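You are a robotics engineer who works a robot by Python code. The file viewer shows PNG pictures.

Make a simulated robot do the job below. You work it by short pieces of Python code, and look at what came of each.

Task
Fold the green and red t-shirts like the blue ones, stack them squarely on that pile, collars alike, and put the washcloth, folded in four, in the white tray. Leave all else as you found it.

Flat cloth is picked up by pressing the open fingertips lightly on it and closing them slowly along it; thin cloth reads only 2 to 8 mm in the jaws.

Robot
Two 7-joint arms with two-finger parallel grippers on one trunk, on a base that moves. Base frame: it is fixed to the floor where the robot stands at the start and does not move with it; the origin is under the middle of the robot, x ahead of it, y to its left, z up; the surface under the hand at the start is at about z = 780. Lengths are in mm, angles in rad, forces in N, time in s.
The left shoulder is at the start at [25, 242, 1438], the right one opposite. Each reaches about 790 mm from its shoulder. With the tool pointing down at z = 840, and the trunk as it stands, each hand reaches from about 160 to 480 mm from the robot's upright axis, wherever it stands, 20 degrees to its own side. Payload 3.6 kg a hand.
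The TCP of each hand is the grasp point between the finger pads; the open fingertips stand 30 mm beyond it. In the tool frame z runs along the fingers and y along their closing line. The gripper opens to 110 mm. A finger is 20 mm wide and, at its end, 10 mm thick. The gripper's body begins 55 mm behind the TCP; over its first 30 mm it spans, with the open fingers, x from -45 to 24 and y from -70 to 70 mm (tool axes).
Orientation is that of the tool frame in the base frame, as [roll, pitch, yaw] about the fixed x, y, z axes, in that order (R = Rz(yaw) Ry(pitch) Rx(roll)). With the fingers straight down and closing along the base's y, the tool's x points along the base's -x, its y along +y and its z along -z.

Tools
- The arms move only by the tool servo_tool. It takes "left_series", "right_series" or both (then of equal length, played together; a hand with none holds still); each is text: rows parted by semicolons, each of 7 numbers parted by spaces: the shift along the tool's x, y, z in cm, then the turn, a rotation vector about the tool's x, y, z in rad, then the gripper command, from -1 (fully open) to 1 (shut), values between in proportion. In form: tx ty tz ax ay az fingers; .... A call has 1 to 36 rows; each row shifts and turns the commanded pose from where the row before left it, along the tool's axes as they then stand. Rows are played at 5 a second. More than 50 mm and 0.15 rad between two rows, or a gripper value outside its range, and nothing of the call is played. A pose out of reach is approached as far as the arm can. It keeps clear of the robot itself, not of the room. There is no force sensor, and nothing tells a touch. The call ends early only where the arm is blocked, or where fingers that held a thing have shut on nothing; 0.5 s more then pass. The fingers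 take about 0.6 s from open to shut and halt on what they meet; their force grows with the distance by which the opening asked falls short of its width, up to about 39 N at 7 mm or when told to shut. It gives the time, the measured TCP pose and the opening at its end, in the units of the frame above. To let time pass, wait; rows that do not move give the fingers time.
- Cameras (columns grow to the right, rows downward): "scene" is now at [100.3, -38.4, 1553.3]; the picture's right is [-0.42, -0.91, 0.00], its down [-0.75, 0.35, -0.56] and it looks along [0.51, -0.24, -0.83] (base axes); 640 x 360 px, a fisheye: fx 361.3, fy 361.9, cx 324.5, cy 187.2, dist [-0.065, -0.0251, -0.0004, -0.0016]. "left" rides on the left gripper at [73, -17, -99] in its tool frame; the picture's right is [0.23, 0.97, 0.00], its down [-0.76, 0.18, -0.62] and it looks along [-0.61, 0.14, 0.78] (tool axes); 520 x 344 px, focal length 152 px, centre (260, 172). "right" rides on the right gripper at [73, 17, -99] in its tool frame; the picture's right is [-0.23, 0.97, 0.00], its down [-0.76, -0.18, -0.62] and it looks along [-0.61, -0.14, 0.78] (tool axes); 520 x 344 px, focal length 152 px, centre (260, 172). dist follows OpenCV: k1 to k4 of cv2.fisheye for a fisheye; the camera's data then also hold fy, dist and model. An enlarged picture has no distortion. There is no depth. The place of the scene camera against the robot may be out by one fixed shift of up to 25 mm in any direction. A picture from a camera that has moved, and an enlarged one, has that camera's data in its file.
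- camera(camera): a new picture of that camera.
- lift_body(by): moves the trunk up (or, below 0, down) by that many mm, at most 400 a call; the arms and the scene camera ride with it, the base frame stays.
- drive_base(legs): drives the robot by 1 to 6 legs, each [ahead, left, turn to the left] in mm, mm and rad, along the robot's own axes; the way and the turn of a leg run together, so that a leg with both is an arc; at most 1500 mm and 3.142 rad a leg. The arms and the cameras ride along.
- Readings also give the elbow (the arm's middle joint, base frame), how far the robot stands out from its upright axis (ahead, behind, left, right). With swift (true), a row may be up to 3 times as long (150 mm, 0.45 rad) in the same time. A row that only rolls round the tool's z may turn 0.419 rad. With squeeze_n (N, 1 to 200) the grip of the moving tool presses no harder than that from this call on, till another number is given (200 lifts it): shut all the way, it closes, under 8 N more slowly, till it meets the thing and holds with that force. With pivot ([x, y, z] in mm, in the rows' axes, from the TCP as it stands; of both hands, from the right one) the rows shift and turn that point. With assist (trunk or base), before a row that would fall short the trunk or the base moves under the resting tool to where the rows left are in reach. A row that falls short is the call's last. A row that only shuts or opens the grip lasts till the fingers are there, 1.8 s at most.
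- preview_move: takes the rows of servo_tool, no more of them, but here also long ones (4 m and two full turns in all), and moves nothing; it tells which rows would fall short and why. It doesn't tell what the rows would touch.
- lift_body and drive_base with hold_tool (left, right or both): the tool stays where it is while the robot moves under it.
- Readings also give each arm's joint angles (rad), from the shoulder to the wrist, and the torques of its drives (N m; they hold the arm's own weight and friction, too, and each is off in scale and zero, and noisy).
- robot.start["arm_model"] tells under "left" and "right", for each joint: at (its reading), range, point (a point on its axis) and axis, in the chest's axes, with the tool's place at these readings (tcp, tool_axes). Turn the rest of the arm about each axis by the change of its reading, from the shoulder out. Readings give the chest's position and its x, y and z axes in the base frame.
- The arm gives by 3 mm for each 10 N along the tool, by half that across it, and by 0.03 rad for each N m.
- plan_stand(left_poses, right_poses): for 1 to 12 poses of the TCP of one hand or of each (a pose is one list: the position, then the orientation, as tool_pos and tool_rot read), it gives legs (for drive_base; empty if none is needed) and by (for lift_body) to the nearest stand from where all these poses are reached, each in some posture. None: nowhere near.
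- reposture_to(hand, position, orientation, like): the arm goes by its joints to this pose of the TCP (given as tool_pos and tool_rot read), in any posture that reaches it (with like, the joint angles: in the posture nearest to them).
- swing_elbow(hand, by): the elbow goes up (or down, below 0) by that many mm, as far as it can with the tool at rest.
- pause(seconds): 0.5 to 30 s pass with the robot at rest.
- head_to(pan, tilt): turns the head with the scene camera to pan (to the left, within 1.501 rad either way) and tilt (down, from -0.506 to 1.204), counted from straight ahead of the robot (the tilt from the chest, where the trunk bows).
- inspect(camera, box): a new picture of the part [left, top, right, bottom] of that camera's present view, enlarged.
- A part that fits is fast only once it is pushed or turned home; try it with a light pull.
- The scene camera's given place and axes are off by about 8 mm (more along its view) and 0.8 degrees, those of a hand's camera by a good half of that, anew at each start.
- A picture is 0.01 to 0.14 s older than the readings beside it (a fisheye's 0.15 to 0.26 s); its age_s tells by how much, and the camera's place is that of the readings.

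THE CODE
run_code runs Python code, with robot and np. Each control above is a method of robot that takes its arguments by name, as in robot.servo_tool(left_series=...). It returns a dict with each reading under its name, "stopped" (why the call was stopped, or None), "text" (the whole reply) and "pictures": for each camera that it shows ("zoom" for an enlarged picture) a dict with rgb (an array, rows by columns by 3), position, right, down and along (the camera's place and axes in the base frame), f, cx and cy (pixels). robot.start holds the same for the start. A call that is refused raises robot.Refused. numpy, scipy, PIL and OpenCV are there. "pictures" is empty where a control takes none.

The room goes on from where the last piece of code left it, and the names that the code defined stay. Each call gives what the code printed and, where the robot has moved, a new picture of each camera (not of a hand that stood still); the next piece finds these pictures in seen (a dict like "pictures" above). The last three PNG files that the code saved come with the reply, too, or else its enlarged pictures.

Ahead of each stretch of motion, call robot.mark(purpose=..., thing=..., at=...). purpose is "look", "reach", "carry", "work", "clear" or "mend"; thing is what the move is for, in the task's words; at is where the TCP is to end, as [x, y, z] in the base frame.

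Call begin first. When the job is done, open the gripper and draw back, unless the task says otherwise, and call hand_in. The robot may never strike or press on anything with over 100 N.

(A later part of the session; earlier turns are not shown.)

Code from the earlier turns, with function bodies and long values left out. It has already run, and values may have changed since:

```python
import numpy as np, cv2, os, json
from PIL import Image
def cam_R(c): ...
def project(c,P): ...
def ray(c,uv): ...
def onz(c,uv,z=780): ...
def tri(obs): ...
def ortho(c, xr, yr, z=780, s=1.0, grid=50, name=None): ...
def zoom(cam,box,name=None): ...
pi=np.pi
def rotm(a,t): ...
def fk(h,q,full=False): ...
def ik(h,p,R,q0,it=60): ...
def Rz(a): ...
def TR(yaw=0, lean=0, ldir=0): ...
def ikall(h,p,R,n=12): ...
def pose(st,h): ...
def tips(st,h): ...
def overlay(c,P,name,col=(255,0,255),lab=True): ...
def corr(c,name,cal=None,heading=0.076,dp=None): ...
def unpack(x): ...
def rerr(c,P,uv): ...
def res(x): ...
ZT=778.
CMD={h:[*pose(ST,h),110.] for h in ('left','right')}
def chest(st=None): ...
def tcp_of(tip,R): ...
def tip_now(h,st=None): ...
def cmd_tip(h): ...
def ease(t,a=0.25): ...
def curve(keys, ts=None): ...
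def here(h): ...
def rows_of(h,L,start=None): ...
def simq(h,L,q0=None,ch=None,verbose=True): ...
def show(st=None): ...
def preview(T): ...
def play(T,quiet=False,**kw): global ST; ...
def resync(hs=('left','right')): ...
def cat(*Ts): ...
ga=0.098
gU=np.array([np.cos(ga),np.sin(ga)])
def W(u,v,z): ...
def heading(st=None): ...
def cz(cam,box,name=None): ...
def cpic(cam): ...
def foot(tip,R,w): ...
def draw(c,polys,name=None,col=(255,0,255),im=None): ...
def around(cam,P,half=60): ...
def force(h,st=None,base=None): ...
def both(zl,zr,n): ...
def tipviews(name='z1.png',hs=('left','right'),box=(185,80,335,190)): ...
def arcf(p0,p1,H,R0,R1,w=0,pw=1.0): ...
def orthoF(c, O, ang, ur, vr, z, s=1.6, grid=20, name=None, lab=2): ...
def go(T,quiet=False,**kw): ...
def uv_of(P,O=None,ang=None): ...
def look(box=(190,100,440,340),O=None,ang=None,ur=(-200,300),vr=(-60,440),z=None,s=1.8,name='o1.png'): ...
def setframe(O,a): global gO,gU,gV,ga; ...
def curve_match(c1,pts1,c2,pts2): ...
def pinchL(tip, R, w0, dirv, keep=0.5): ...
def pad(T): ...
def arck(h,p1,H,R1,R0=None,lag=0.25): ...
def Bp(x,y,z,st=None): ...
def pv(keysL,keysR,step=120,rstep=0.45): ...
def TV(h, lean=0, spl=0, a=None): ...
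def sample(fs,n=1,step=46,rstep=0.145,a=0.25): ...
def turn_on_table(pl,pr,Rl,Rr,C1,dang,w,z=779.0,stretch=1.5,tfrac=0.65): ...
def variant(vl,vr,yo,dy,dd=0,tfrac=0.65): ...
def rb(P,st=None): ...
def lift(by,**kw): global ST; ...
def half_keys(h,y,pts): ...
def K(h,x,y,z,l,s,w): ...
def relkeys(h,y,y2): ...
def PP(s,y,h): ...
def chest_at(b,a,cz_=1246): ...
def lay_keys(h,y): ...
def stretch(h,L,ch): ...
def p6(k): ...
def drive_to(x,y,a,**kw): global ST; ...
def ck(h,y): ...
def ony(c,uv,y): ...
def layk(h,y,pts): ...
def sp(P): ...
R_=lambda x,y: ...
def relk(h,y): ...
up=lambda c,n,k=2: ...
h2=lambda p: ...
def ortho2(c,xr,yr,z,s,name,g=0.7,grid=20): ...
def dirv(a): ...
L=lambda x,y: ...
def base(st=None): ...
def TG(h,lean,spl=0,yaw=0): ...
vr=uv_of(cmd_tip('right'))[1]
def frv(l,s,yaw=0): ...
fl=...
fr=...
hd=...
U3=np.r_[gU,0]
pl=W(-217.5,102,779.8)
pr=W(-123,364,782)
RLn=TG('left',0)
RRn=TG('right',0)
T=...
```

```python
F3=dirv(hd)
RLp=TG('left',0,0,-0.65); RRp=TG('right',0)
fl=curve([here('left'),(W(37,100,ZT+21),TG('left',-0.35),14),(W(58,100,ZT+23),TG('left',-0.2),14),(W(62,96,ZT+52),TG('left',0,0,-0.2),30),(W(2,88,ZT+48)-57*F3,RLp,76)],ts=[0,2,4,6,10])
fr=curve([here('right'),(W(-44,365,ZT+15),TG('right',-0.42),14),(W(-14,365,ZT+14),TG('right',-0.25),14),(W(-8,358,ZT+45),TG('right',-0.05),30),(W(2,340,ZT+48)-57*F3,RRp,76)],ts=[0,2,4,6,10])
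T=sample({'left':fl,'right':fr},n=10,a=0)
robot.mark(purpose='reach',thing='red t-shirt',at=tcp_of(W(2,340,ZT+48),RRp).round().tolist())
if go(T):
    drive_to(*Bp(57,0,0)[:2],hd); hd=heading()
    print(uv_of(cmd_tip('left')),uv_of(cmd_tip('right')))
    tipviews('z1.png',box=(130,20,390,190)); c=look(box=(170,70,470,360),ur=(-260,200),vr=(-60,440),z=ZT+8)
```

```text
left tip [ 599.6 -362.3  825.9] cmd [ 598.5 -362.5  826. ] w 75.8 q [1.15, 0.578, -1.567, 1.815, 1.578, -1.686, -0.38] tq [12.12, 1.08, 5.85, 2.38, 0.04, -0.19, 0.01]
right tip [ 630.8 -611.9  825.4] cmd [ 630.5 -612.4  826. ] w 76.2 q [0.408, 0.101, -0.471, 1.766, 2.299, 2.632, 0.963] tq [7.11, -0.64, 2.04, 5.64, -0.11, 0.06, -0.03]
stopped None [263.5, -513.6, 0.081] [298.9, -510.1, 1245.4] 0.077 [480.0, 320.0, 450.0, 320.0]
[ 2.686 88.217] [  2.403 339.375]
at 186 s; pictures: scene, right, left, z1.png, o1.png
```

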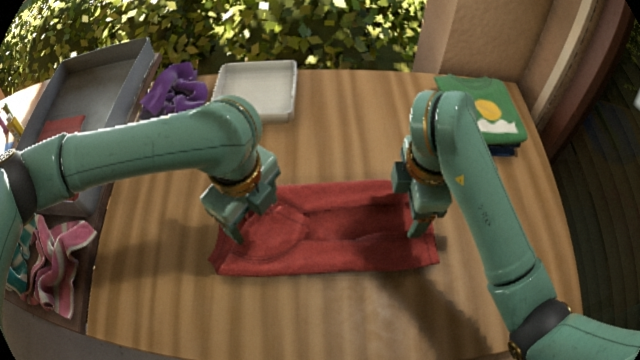

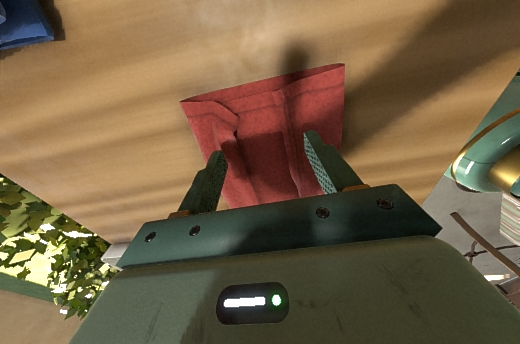

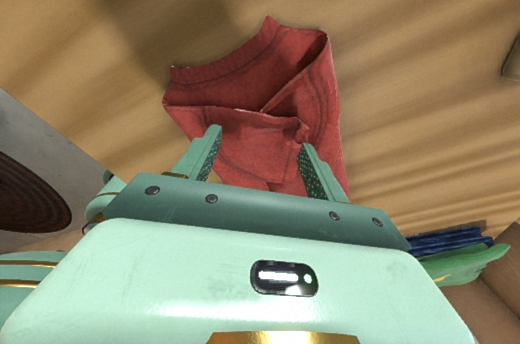

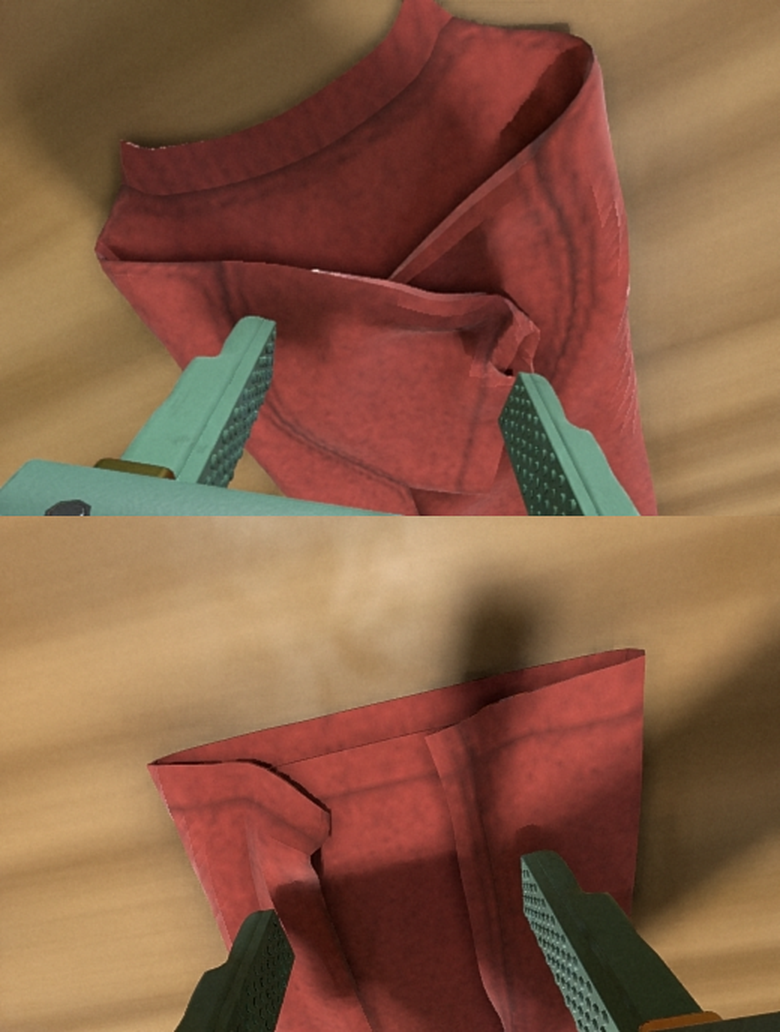

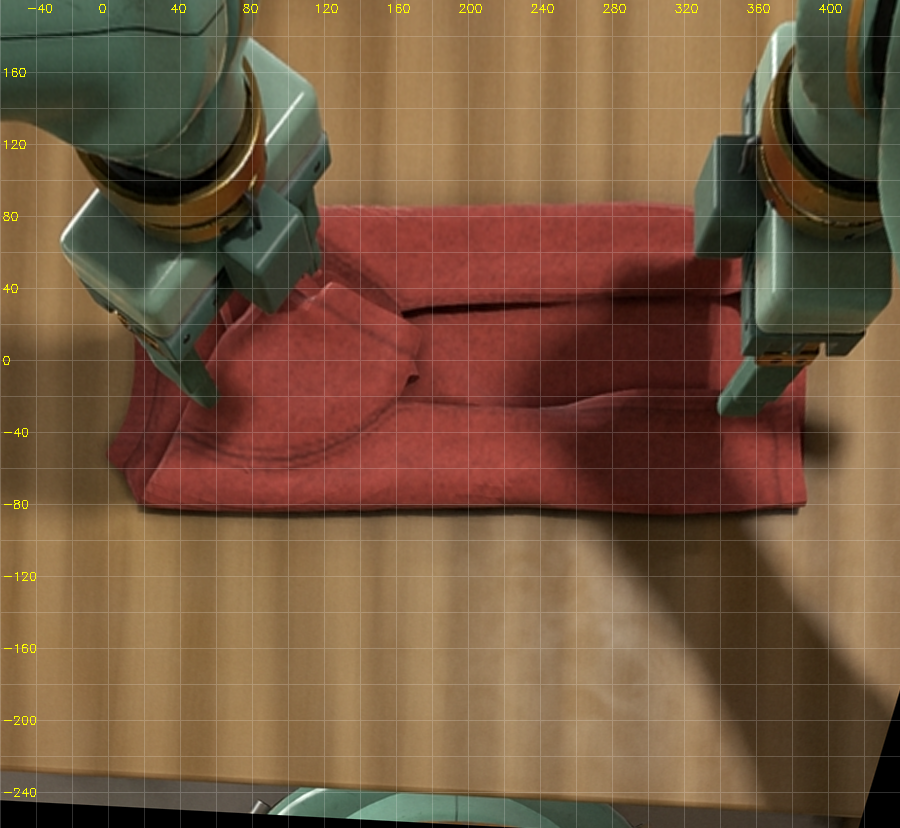

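```python
def turn_on_table(pl,pr,Rl,Rr,C1,dang,wl,wr,stretch=1.0,tfrac=0.8):
    C0=(pl+pr)/2
    def mk(p,R,w):
        def f(s):
            k=min(1,s/tfrac); k=k*k*(3-2*k); d=(p-C0); d=d*(1+stretch*min(1,3*s)/np.linalg.norm(d))
            q=C0+(C1-C0)*k+Rz(dang*s)@d; q[2]=p[2]
            return (q,Rz(dang*s)@R,w)
        return f
    return sample({'left':mk(pl,Rl,wl),'right':mk(pr,Rr,wr)},n=14,a=0.15)
def variant(vl,vr_,dy):
    pl=W(1,vl,781.5); pr=W(1,vr_,780.3)
    T1=sample({'left':curve([here('left'),(pl,RLp,76)]),'right':curve([here('right'),(pr+[0,0,25],RRp,90),(pr,RRp,90)])},n=4)
    return cat(T1,turn_on_table(pl,pr,RLp,RRp,Bp(572-387+(vl+vr_)/2,dy,780),hd+pi/2-ga,76,90))
robot.mark(purpose='work',thing='red t-shirt',at=(Bp(525,0,810)).round().tolist())
for a in [(95,340,0),(105,335,0),(105,335,15),(115,335,15)]:
    T=variant(*a); t=preview(T); print(a,t[:200])
    if 'every row' in t: break
if go(T):
    c=cz('scene',[170,90,430,350],'z1.png'); cl=cz('left',[130,0,400,178]); cr=cz('right',[130,20,390,190])
    Image.fromarray(np.vstack([cl['rgb'],cr['rgb']])).save('z2.png')
```

```text
(95, 340, 0) every row is in reach
left tip [ 540.5 -490.8  784.9] cmd [ 540.5 -491.4  781.5] w 76.2 q [0.913, 0.241, -1.639, 1.861, 1.395, -1.902, 1.611] tq [5.55, -1.83, 2.76, 2.75, 0.36, 0.71, 0.1]
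right tip [ 786.8 -472.4  783.1] cmd [ 786.8 -472.3  780.3] w 89.5 q [0.846, -0.304, -0.424, 0.731, 2.637, 1.843, -0.073] tq [8.75, -4.41, 0.33, 4.14, 0.31, -0.09, -0.08]
at 190 s; pictures: scene, right, left, z1.png, z2.png
```

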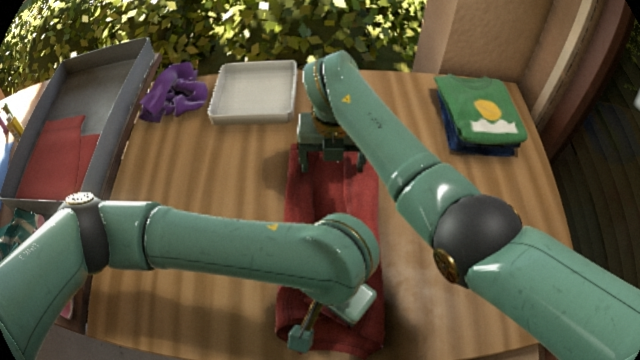

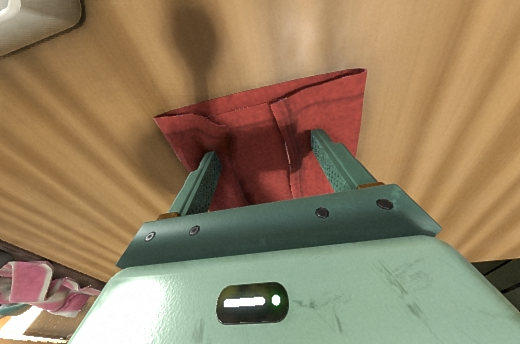

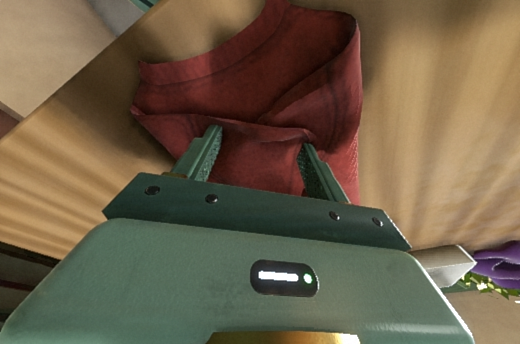

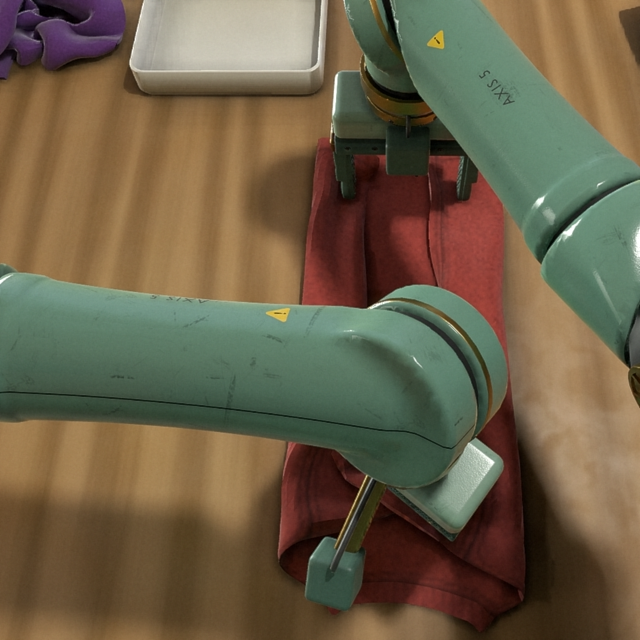

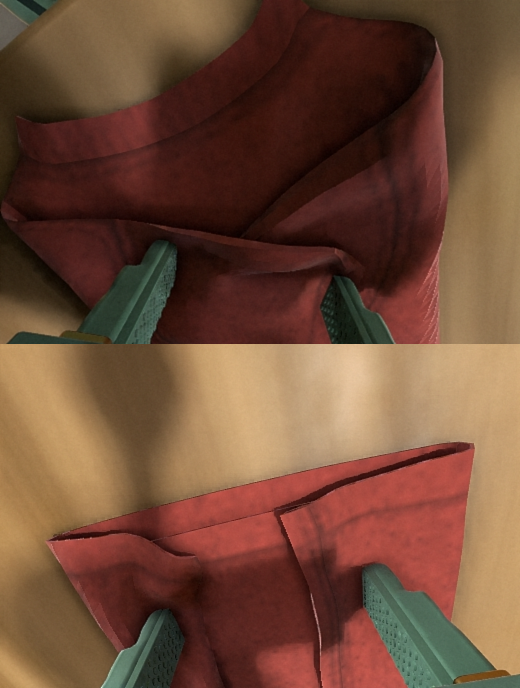

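```python
for nm,p in dict(hemL=(49,541-344),hemmid=(270,478-344),hemR=(474,445-344),backmid=(220,523-344)).items(): print(nm,rb(onz(cr,p,782)))
for nm,p in dict(shL=(435,40),shR=(2,210),colR=(16,117)).items(): print(nm,rb(onz(cl,p,783)),rb(onz(cl,p,795)))
for nm,p in dict(shL=(279,560),sideL=(303,290),sideR=(505,290),shR=(525,597),hemL=(320,139)).items(): print(nm,rb(onz(c,p,786)))
HL=TV('left',-0.08,0.12); HR=TV('right',-0.08,0.12)
robot.mark(purpose='reach',thing='red t-shirt',at=tcp_of(Bp(556,-58,ZT+38),HR).round().tolist())
fr=curve([here('right'),(cmd_tip('right')+[0,0,36],CMD['right'][1],90),(Bp(530,-80,ZT+55),TR(hd+pi*0.62),50),(Bp(554,-58,ZT+38),HR,34)],ts=[0,2,11,15])
fl=curve([here('left'),(cmd_tip('left')+[0,0,42],CMD['left'][1],76),(Bp(440,100,ZT+70),TR(hd-pi*0.45),50),(Bp(554,58,ZT+38),HL,34)],ts=[0,2,11,15])
T=sample({'left':fl,'right':fr},n=14,a=0.08)
if go(T):
    ca=around('left',Bp(558,58,ZT),50); cb_=around('right',Bp(558,-58,ZT),50)
    Image.fromarray(np.vstack([draw(ca,foot(Bp(558,58,780),HL,34),col=(0,255,255)),draw(cb_,foot(Bp(558,-58,780),HR,34),col=(0,255,255))])).resize((780,1032),Image.LANCZOS).save('z1.png')
    c=cz('scene',[180,100,450,360],'z2.png')
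```

```text
hemL [575.7  81.2]
hemmid [577.4 -12.8]
hemR [571.1 -83.8]
backmid [566.4   9.9]
shL [228.3  88.4] [227.  83.]
shR [205.8 -84. ] [206.6 -73.7]
colR [185.9 -50.1] [188.5 -42.9]
shL [225.7  88.4]
sideL [428.6  83.1]
sideR [427.7 -81.3]
shR [202.5 -76.2]
hemL [581.9  75.7]
left tip [ 808.1 -412.4  816.1] cmd [ 808.7 -412.4  816. ] w 32.9 q [1.147, 0.079, -1.215, 0.789, 1.641, -1.674, -0.422] tq [16.09, -0.25, 3.77, 3.2, 0.03, 0.04, 0.1]
right tip [ 817.3 -527.8  816.8] cmd [ 817.7 -528.   816. ] w 33.3 q [0.892, -0.293, -0.01, 0.782, 2.405, 2.026, 1.122] tq [11.66, -2.83, -0.77, 6.11, 0.16, 0.06, -0.01]
at 194 s; pictures: scene, right, left, z1.png, z2.png
```

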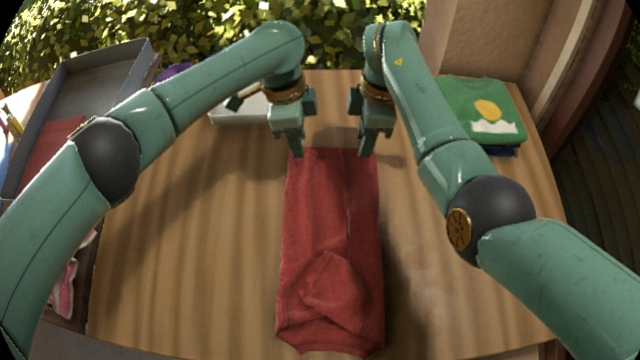

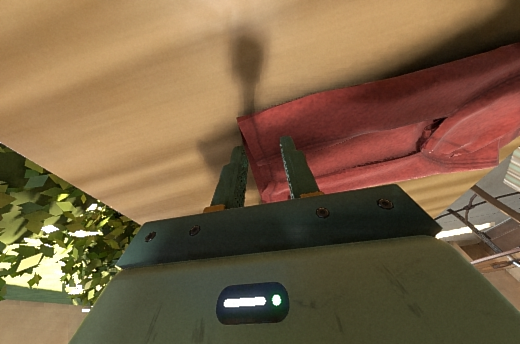

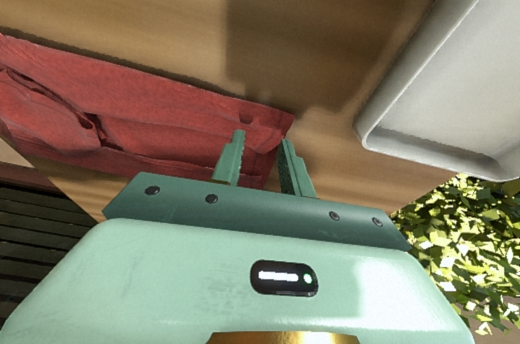

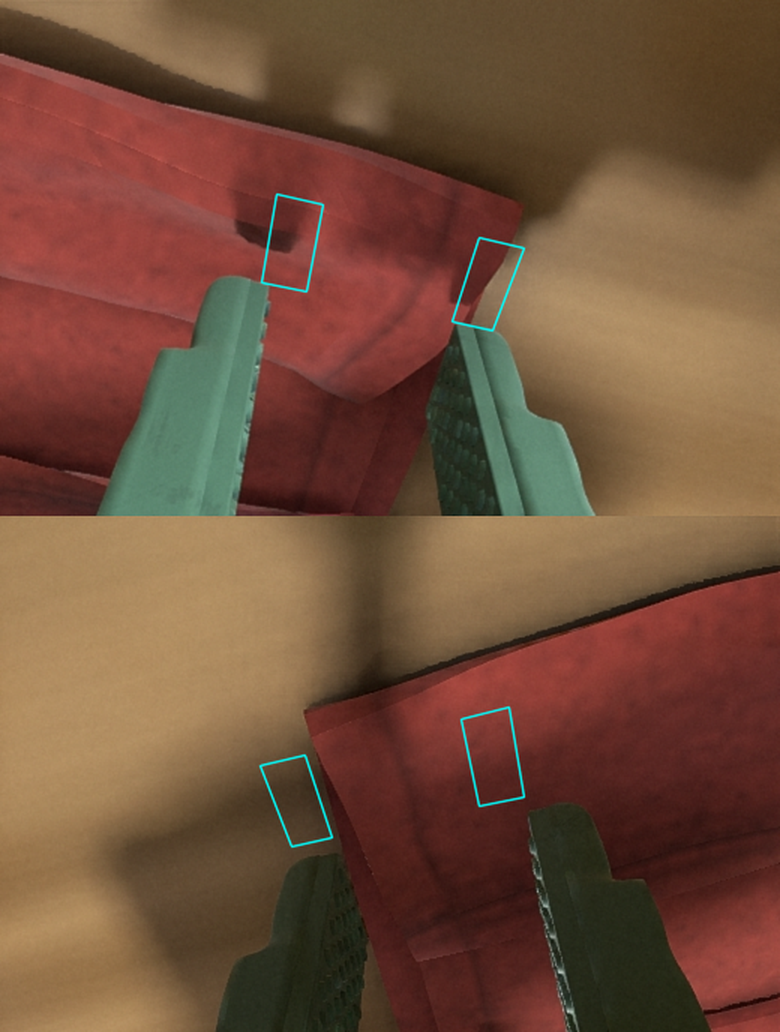

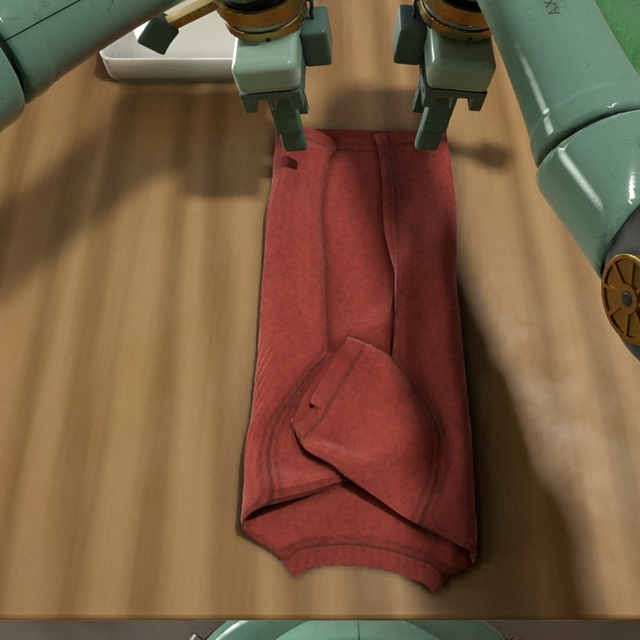

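```python
F3=dirv(hd); HL=TV('left',-0.1,0.08); HR=TV('right',-0.1,0.08)
pl=Bp(565,58,780.7); pr=Bp(560,-60,780.7)
T=sample({'left':curve([here('left'),(pl+[0,0,15],HL,34),(pl,HL,34)]),'right':curve([here('right'),(pr+[0,0,15],HR,34),(pr,HR,34)])},n=4)
T=cat(T,pad({'left':pinchL(pl,HL,34,-F3,0.42),'right':pinchL(pr,HR,34,-F3,0.42)}))
if go(T):
    tipviews('z1.png',box=(205,90,325,170))
```

```text
NOT PLAYED: left hand would fall short: row 4 (row 4: the arm is stretched; short by 6.0 mm and 0.0 rad; another posture of the arm reaches the last pose; with assist the robot looks for a place from which the rows are in reach)
at 194 s; pictures: scene
```

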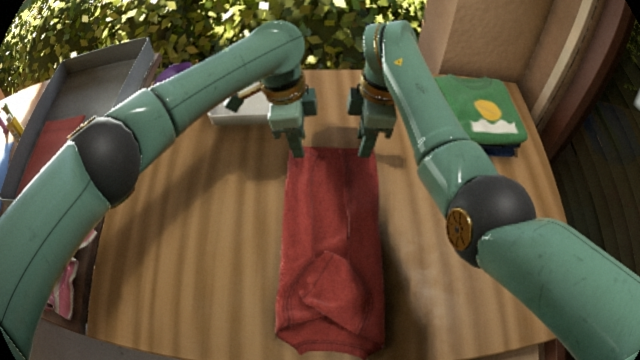

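```python
for ll,ss in [(-0.08,0.16),(-0.07,0.2),(-0.05,0.2)]:
    HL=TV('left',ll,ss); pl=Bp(564.5,58,780.2+10*ss); HR=TV('right',-0.1,0.08); pr=Bp(560,-60,780.7)
    T=sample({'left':curve([here('left'),(pl+[0,0,15],HL,34),(pl,HL,34)]),'right':curve([here('right'),(pr+[0,0,15],HR,34),(pr,HR,34)])},n=4)
    T=cat(T,pad({'left':pinchL(pl,HL,34,-F3,0.42),'right':pinchL(pr,HR,34,-F3,0.42)}))
    t=preview(T); print(ll,ss,t[:100])
    if 'every row' in t: break
if go(T):
    tipviews('z1.png',box=(205,90,325,170))
```

```text
-0.08 0.16 every row is in reach
left tip [ 806.8 -413.7  783.2] cmd [ 806.8 -412.7  781.8] w 3.3 q [1.105, 0.038, -1.192, 0.665, 1.59, -1.552, -0.557] tq [14.0, -0.07, 2.46, 2.41, 0.08, -0.24, 0.07]
right tip [ 811.8 -530.5  782.9] cmd [ 811.4 -530.7  780.7] w 3.7 q [0.93, -0.309, 0.054, 0.595, 2.412, 1.847, 1.208] tq [10.03, -2.7, -1.01, 3.74, 0.04, 0.2, 0.04]
at 197 s; pictures: scene, right, left, z1.png
```

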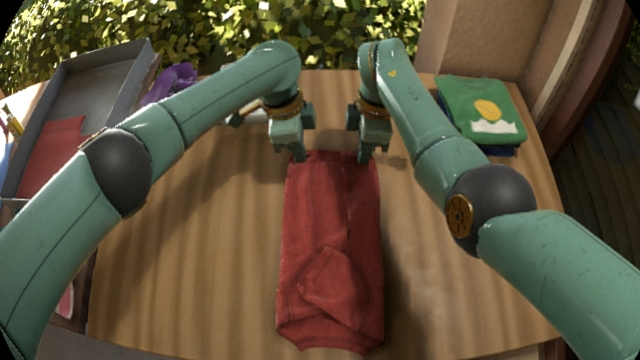

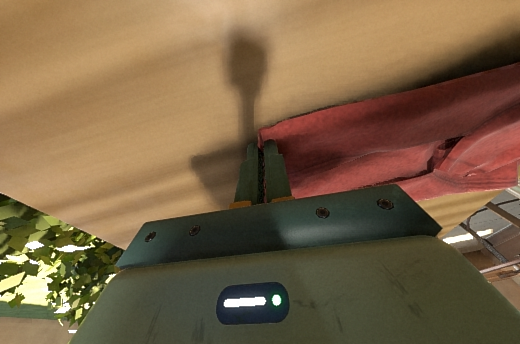

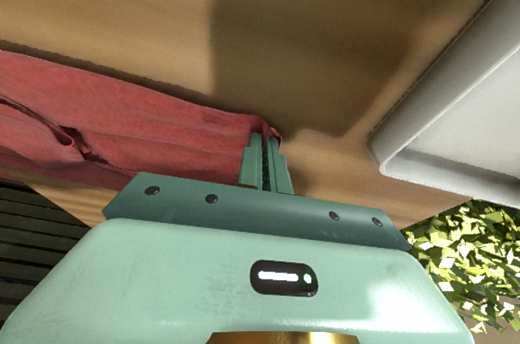

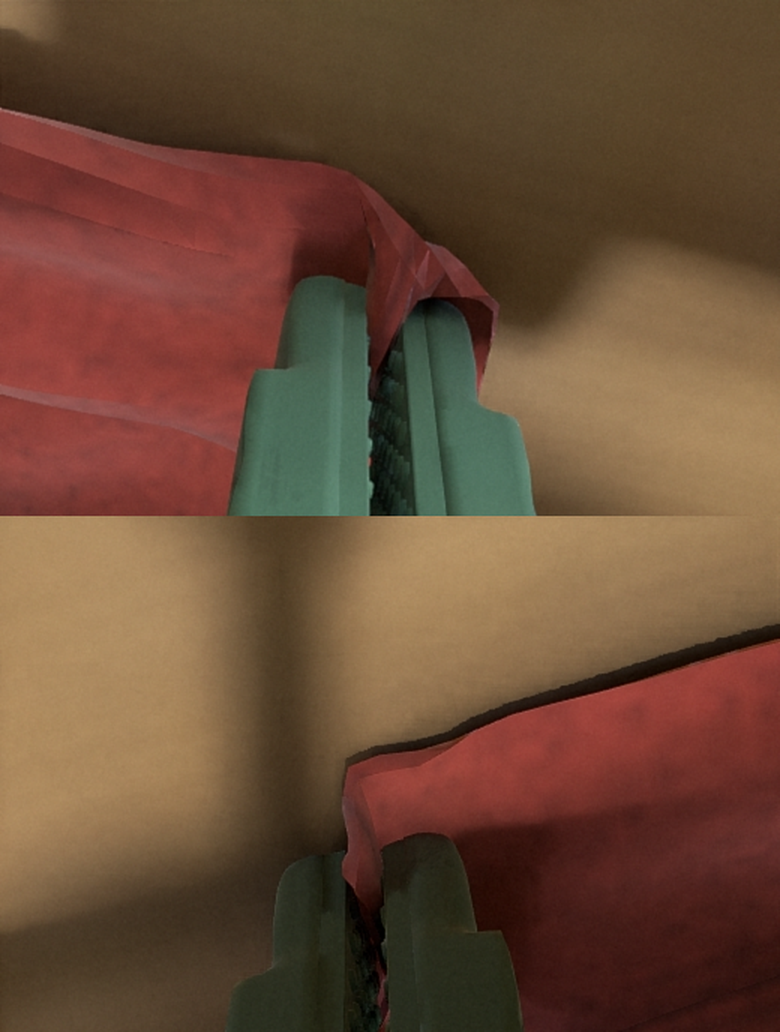

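```python
pts=[(522,48,0,0.12),(450,100,0.15,0.14),(380,118,0.2,0.16),(292,82,0.18,0.2),(246,28,0.22,0.23)]
robot.mark(purpose='work',thing='red t-shirt',at=tcp_of(*K('right',246,-60,28,0.22,0.23,0)[:2]).round().tolist())
T=sample({'left':curve(half_keys('left',58,pts)),'right':curve(half_keys('right',-60,pts))},n=16,a=0.15)
if go(T):
    tipviews('z1.png',box=(130,20,390,200)); c=cz('scene',[200,130,440,360],'z2.png')
    orthoF(c,base()[0],hd,(150,450),(-150,150),ZT+16,s=2.4,name='o1.png')
```

```text
left tip [ 501.3 -437.   806.4] cmd [ 502.3 -436.3  806. ] w 3.3 q [0.698, 0.614, -1.611, 2.295, 0.867, -1.719, 0.597] tq [6.0, 2.3, 3.28, 5.06, -0.12, -0.07, 0.0]
right tip [ 510.4 -553.5  807. ] cmd [ 511.5 -553.9  806. ] w 3.3 q [-0.323, 0.051, -0.562, 2.299, 2.405, 1.97, 1.393] tq [0.22, -2.58, -0.92, 6.0, 0.1, -0.21, 0.04]
at 200 s; pictures: scene, right, left, z1.png, z2.png, o1.png
```

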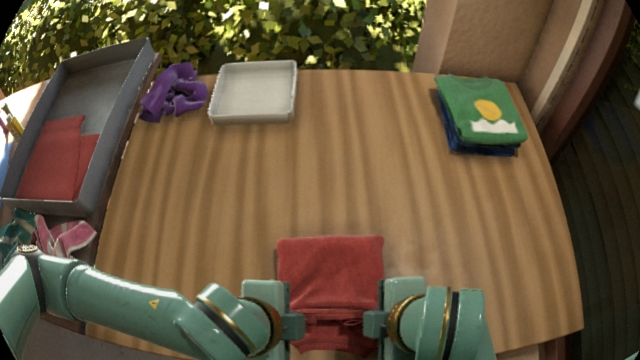

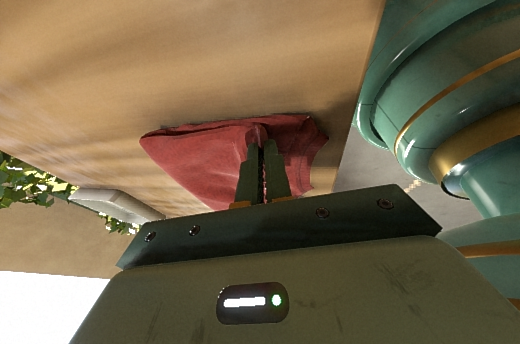

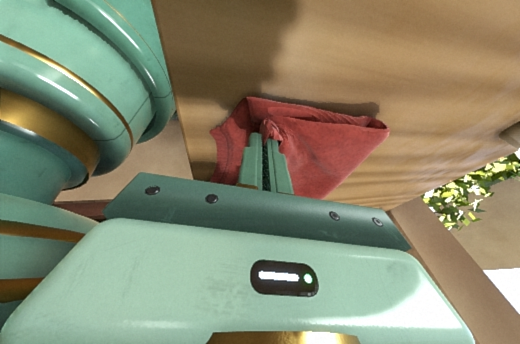

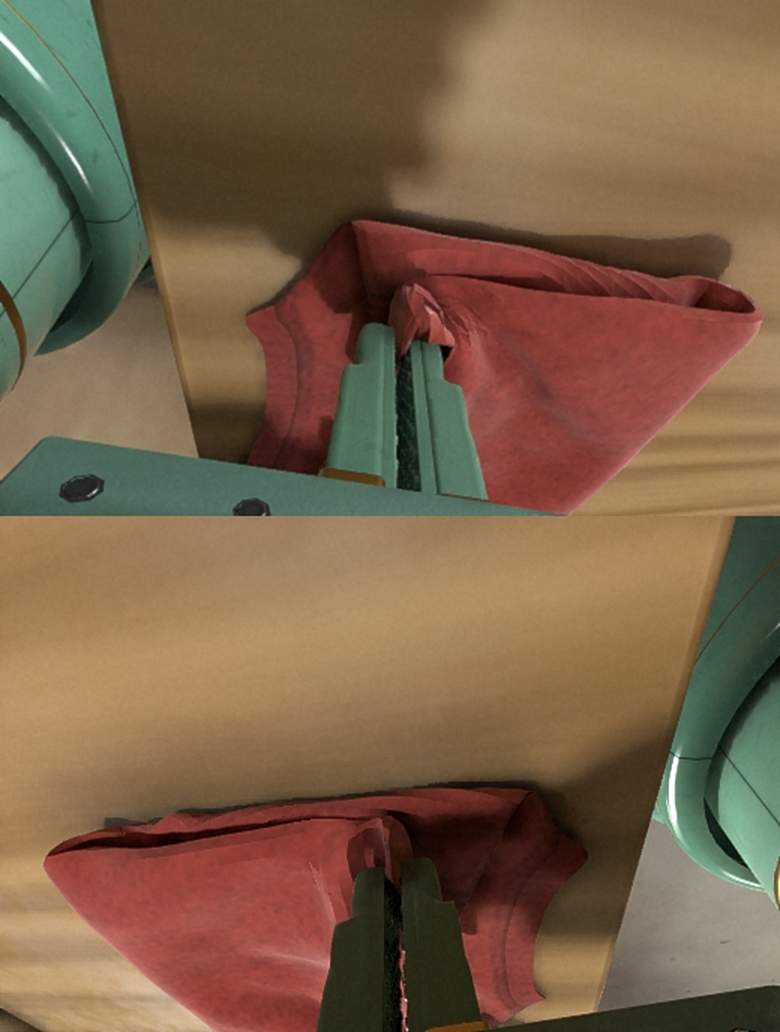

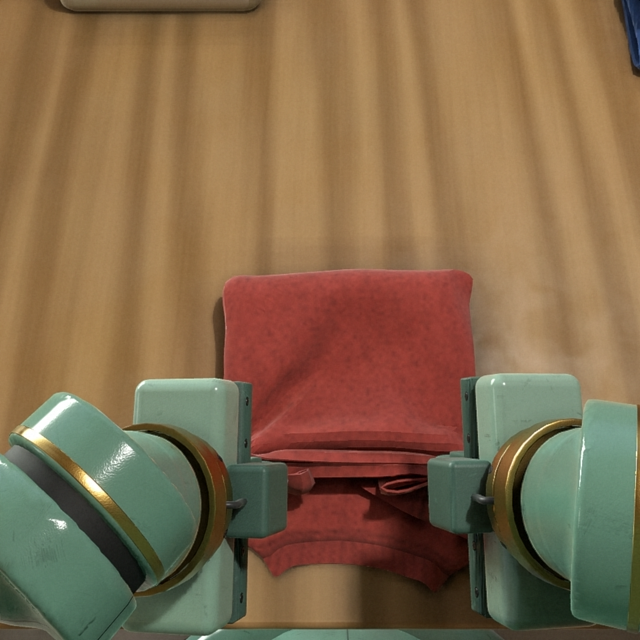

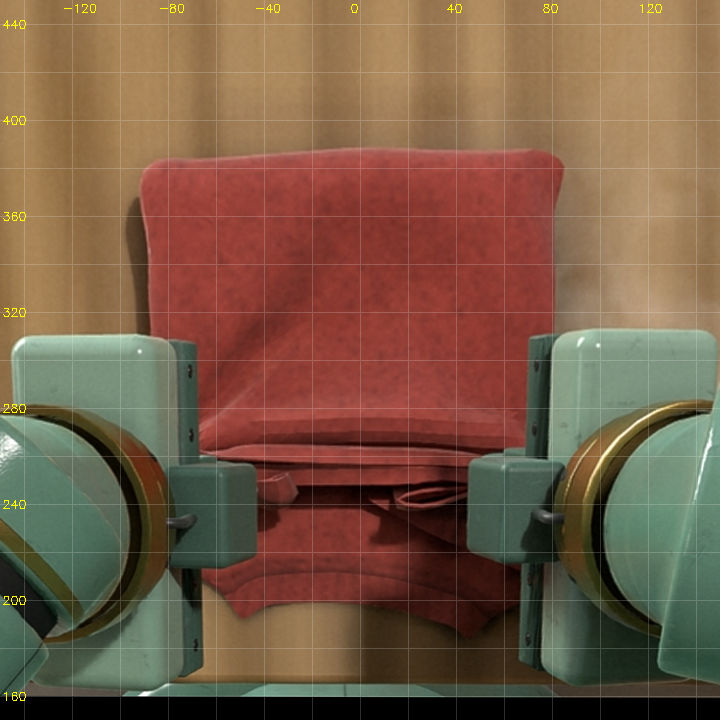

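```python
c=cz('scene',(200,150,450,360),'z1.png')
b,a=base()
orthoF(c,np.r_[b,0],hd,(130,450),(-180,180),ZT+12,s=2.4,name='o1.png')
tipviews('z2.png',box=(150,60,370,230))
```

```text
at 200 s; pictures: z1.png, o1.png, z2.png
```

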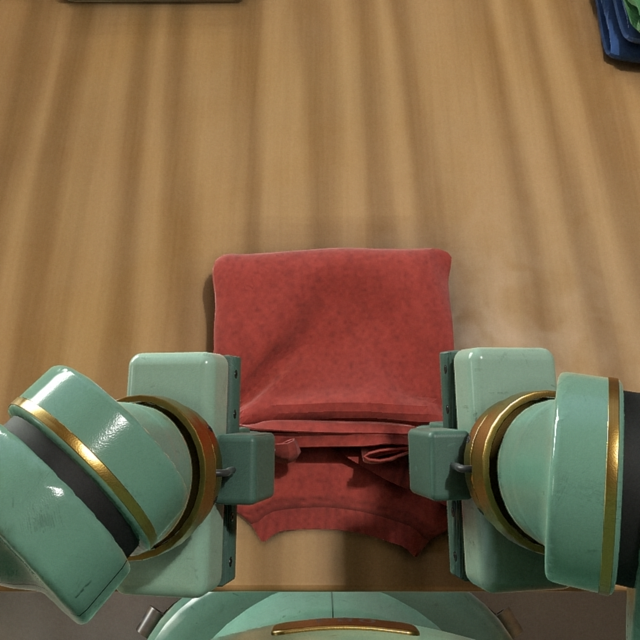

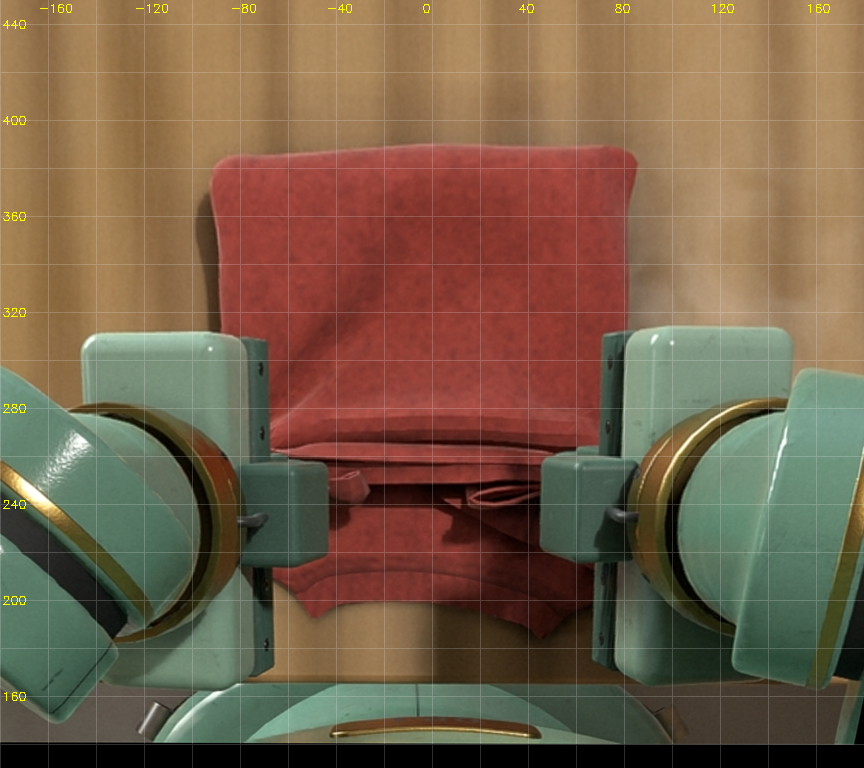

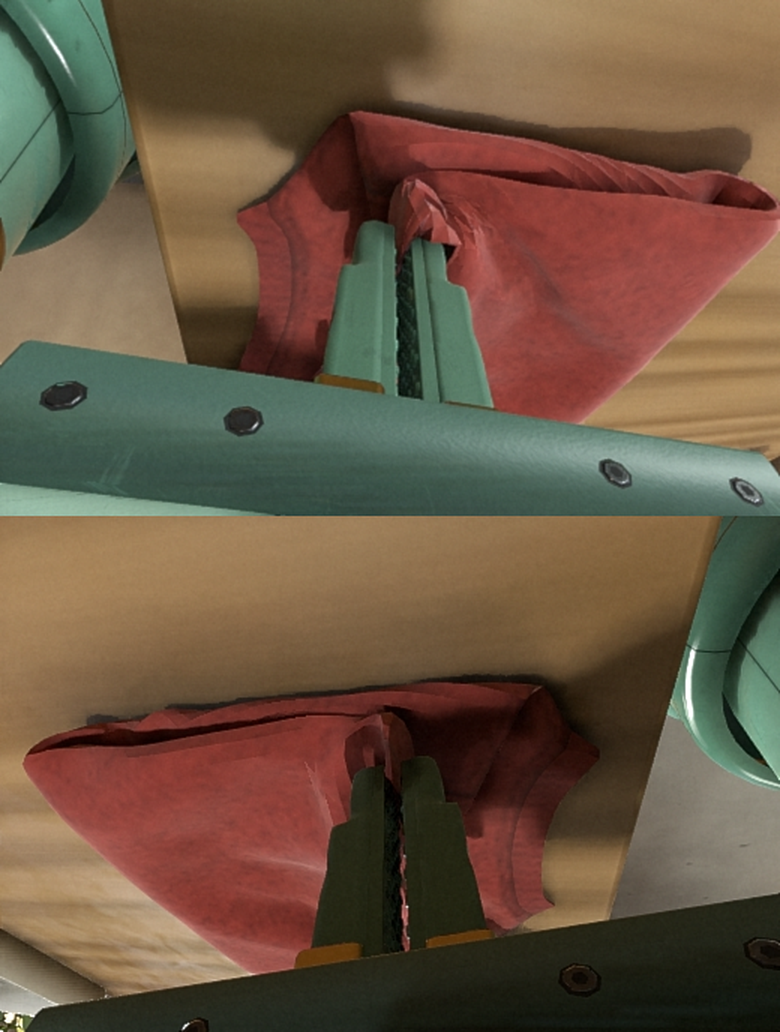

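```python
def relkeys2(h,y,y2): return [here(h),K(h,238,y,23,0.2,0.25,0),K(h,233,y,22,0.15,0.25,16),K(h,210,y,20,0.0,0.25,16),K(h,222,y,57,0.0,0.25,20),K(h,305,y2,72,0,0.2,36),K(h,368,y2,57,0,0.12,44)]
ts=[0,2,4,6.5,8.5,11,14]
T=sample({'left':curve(relkeys2('left',58,60),ts),'right':curve(relkeys2('right',-60,-54),ts)},14,a=0)
print(preview(T))
robot.mark(purpose='clear',thing='red t-shirt',at=[float(v) for v in tcp_of(*T['left'][-1][:2])])
r=go(T)
c=cz('scene',(200,130,450,360),'z1.png')
b,a=base()
orthoF(c,np.r_[b,0],hd,(130,450),(-180,180),ZT+12,s=2.4,name='o1.png')
tipviews('z2.png',box=(150,60,370,230))
```

```text
every row is in reach
left tip [ 623.8 -425.1  835. ] cmd [ 623.8 -424.9  835. ] w 44.0 q [1.023, 0.49, -1.452, 1.897, 1.532, -1.742, 0.333] tq [11.63, 0.47, 5.47, 3.39, -0.09, -0.08, 0.06]
right tip [ 632.3 -537.7  835.7] cmd [ 632.6 -538.5  835. ] w 44.0 q [0.332, 0.044, -0.588, 1.892, 2.358, 2.613, 1.201] tq [6.22, -2.35, 1.35, 5.9, -0.02, -0.03, 0.02]
at 204 s; pictures: scene, right, left, z1.png, o1.png, z2.png
```

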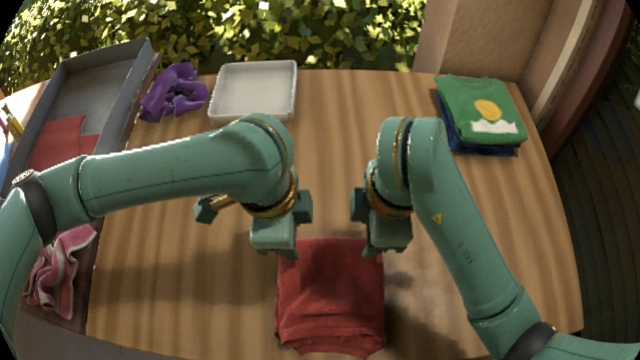

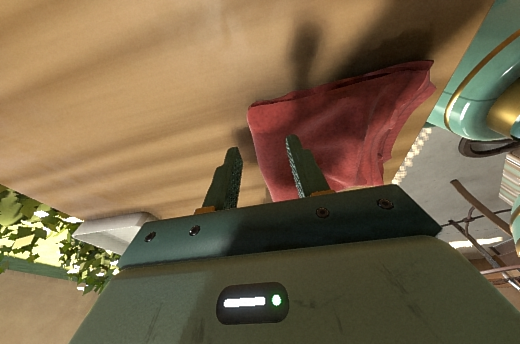

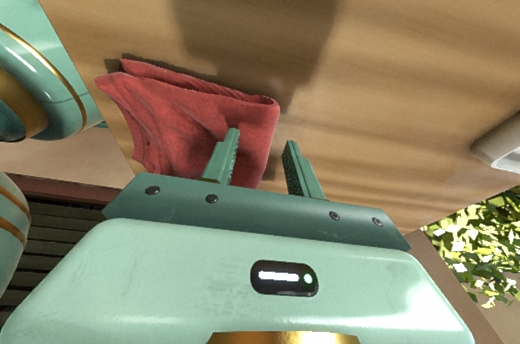

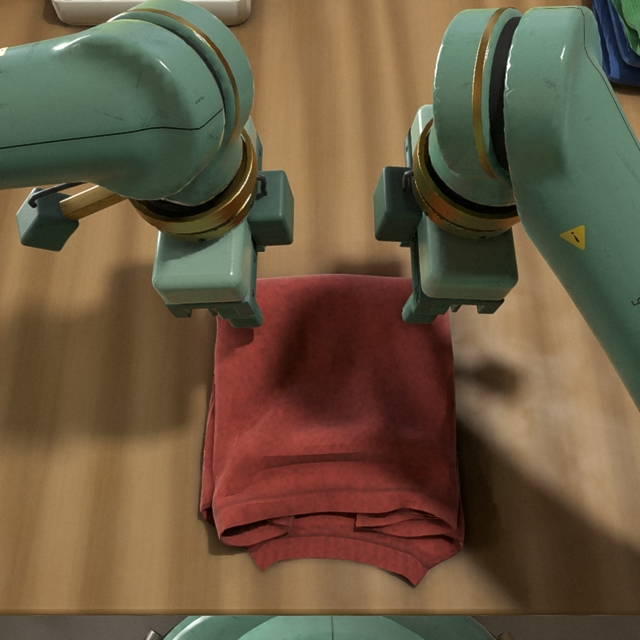

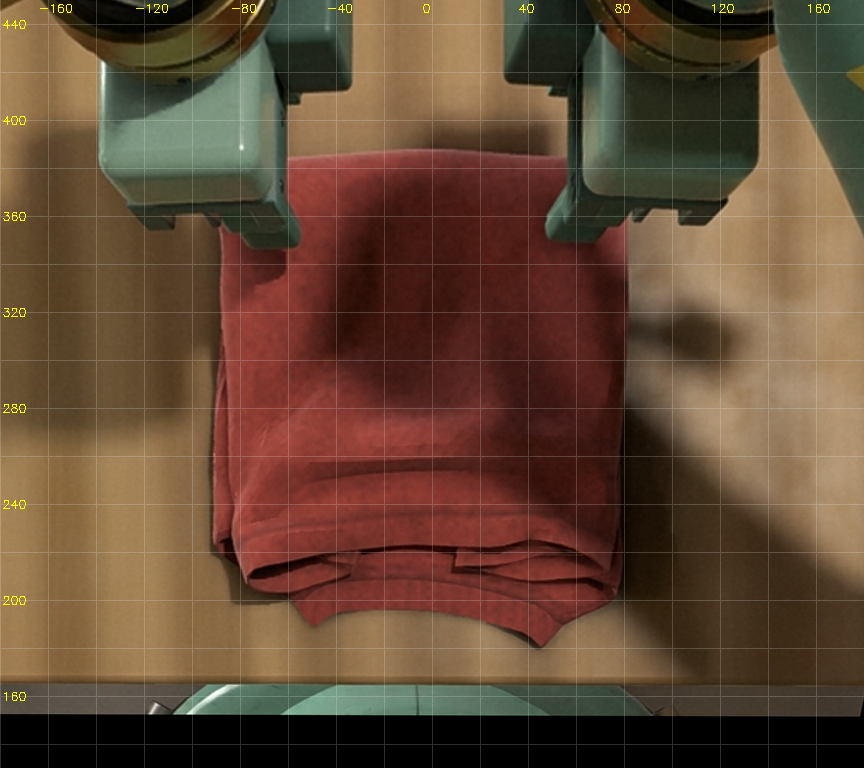

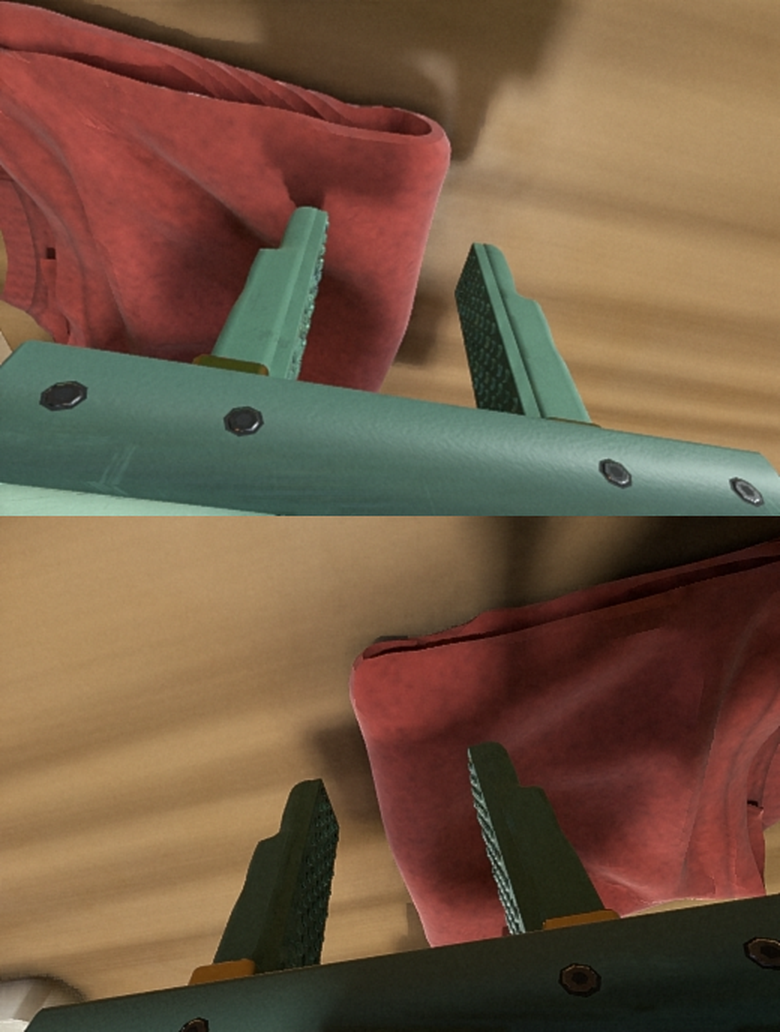

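```python
print(F3,hd)
pL=Bp(367,59,784); pR=Bp(367,-53,784)
RL=TV('left',-0.13,0.12); RR=TV('right',-0.13,0.12)
T=sample({'left':curve([here('left'),(pL+[0,0,20],RL,43),(pL,RL,43)]),'right':curve([here('right'),(pR+[0,0,20],RR,43),(pR,RR,43)])},5)
robot.mark(purpose='reach',thing='red t-shirt',at=[float(v) for v in tcp_of(pL,RL)])
r=go(T)
c=cz('scene',(200,130,450,360),'z1.png')
tipviews('z2.png',box=(150,60,370,230))
```

```text
[0.997 0.077 0.   ] 0.07727809607076781
left tip [ 622.7 -426.5  785.6] cmd [ 623.  -425.8  784. ] w 44.0 q [0.956, 0.431, -1.445, 1.677, 1.573, -1.665, 0.154] tq [9.81, 1.2, 4.29, 2.46, -0.06, -0.03, -0.02]
right tip [ 631.5 -537.6  785.8] cmd [ 631.7 -537.5  784. ] w 44.0 q [0.312, -0.033, -0.496, 1.669, 2.429, 2.478, 1.185] tq [6.46, -1.72, 0.78, 4.82, -0.21, -0.01, 0.0]
at 205 s; pictures: scene, right, left, z1.png, z2.png
```

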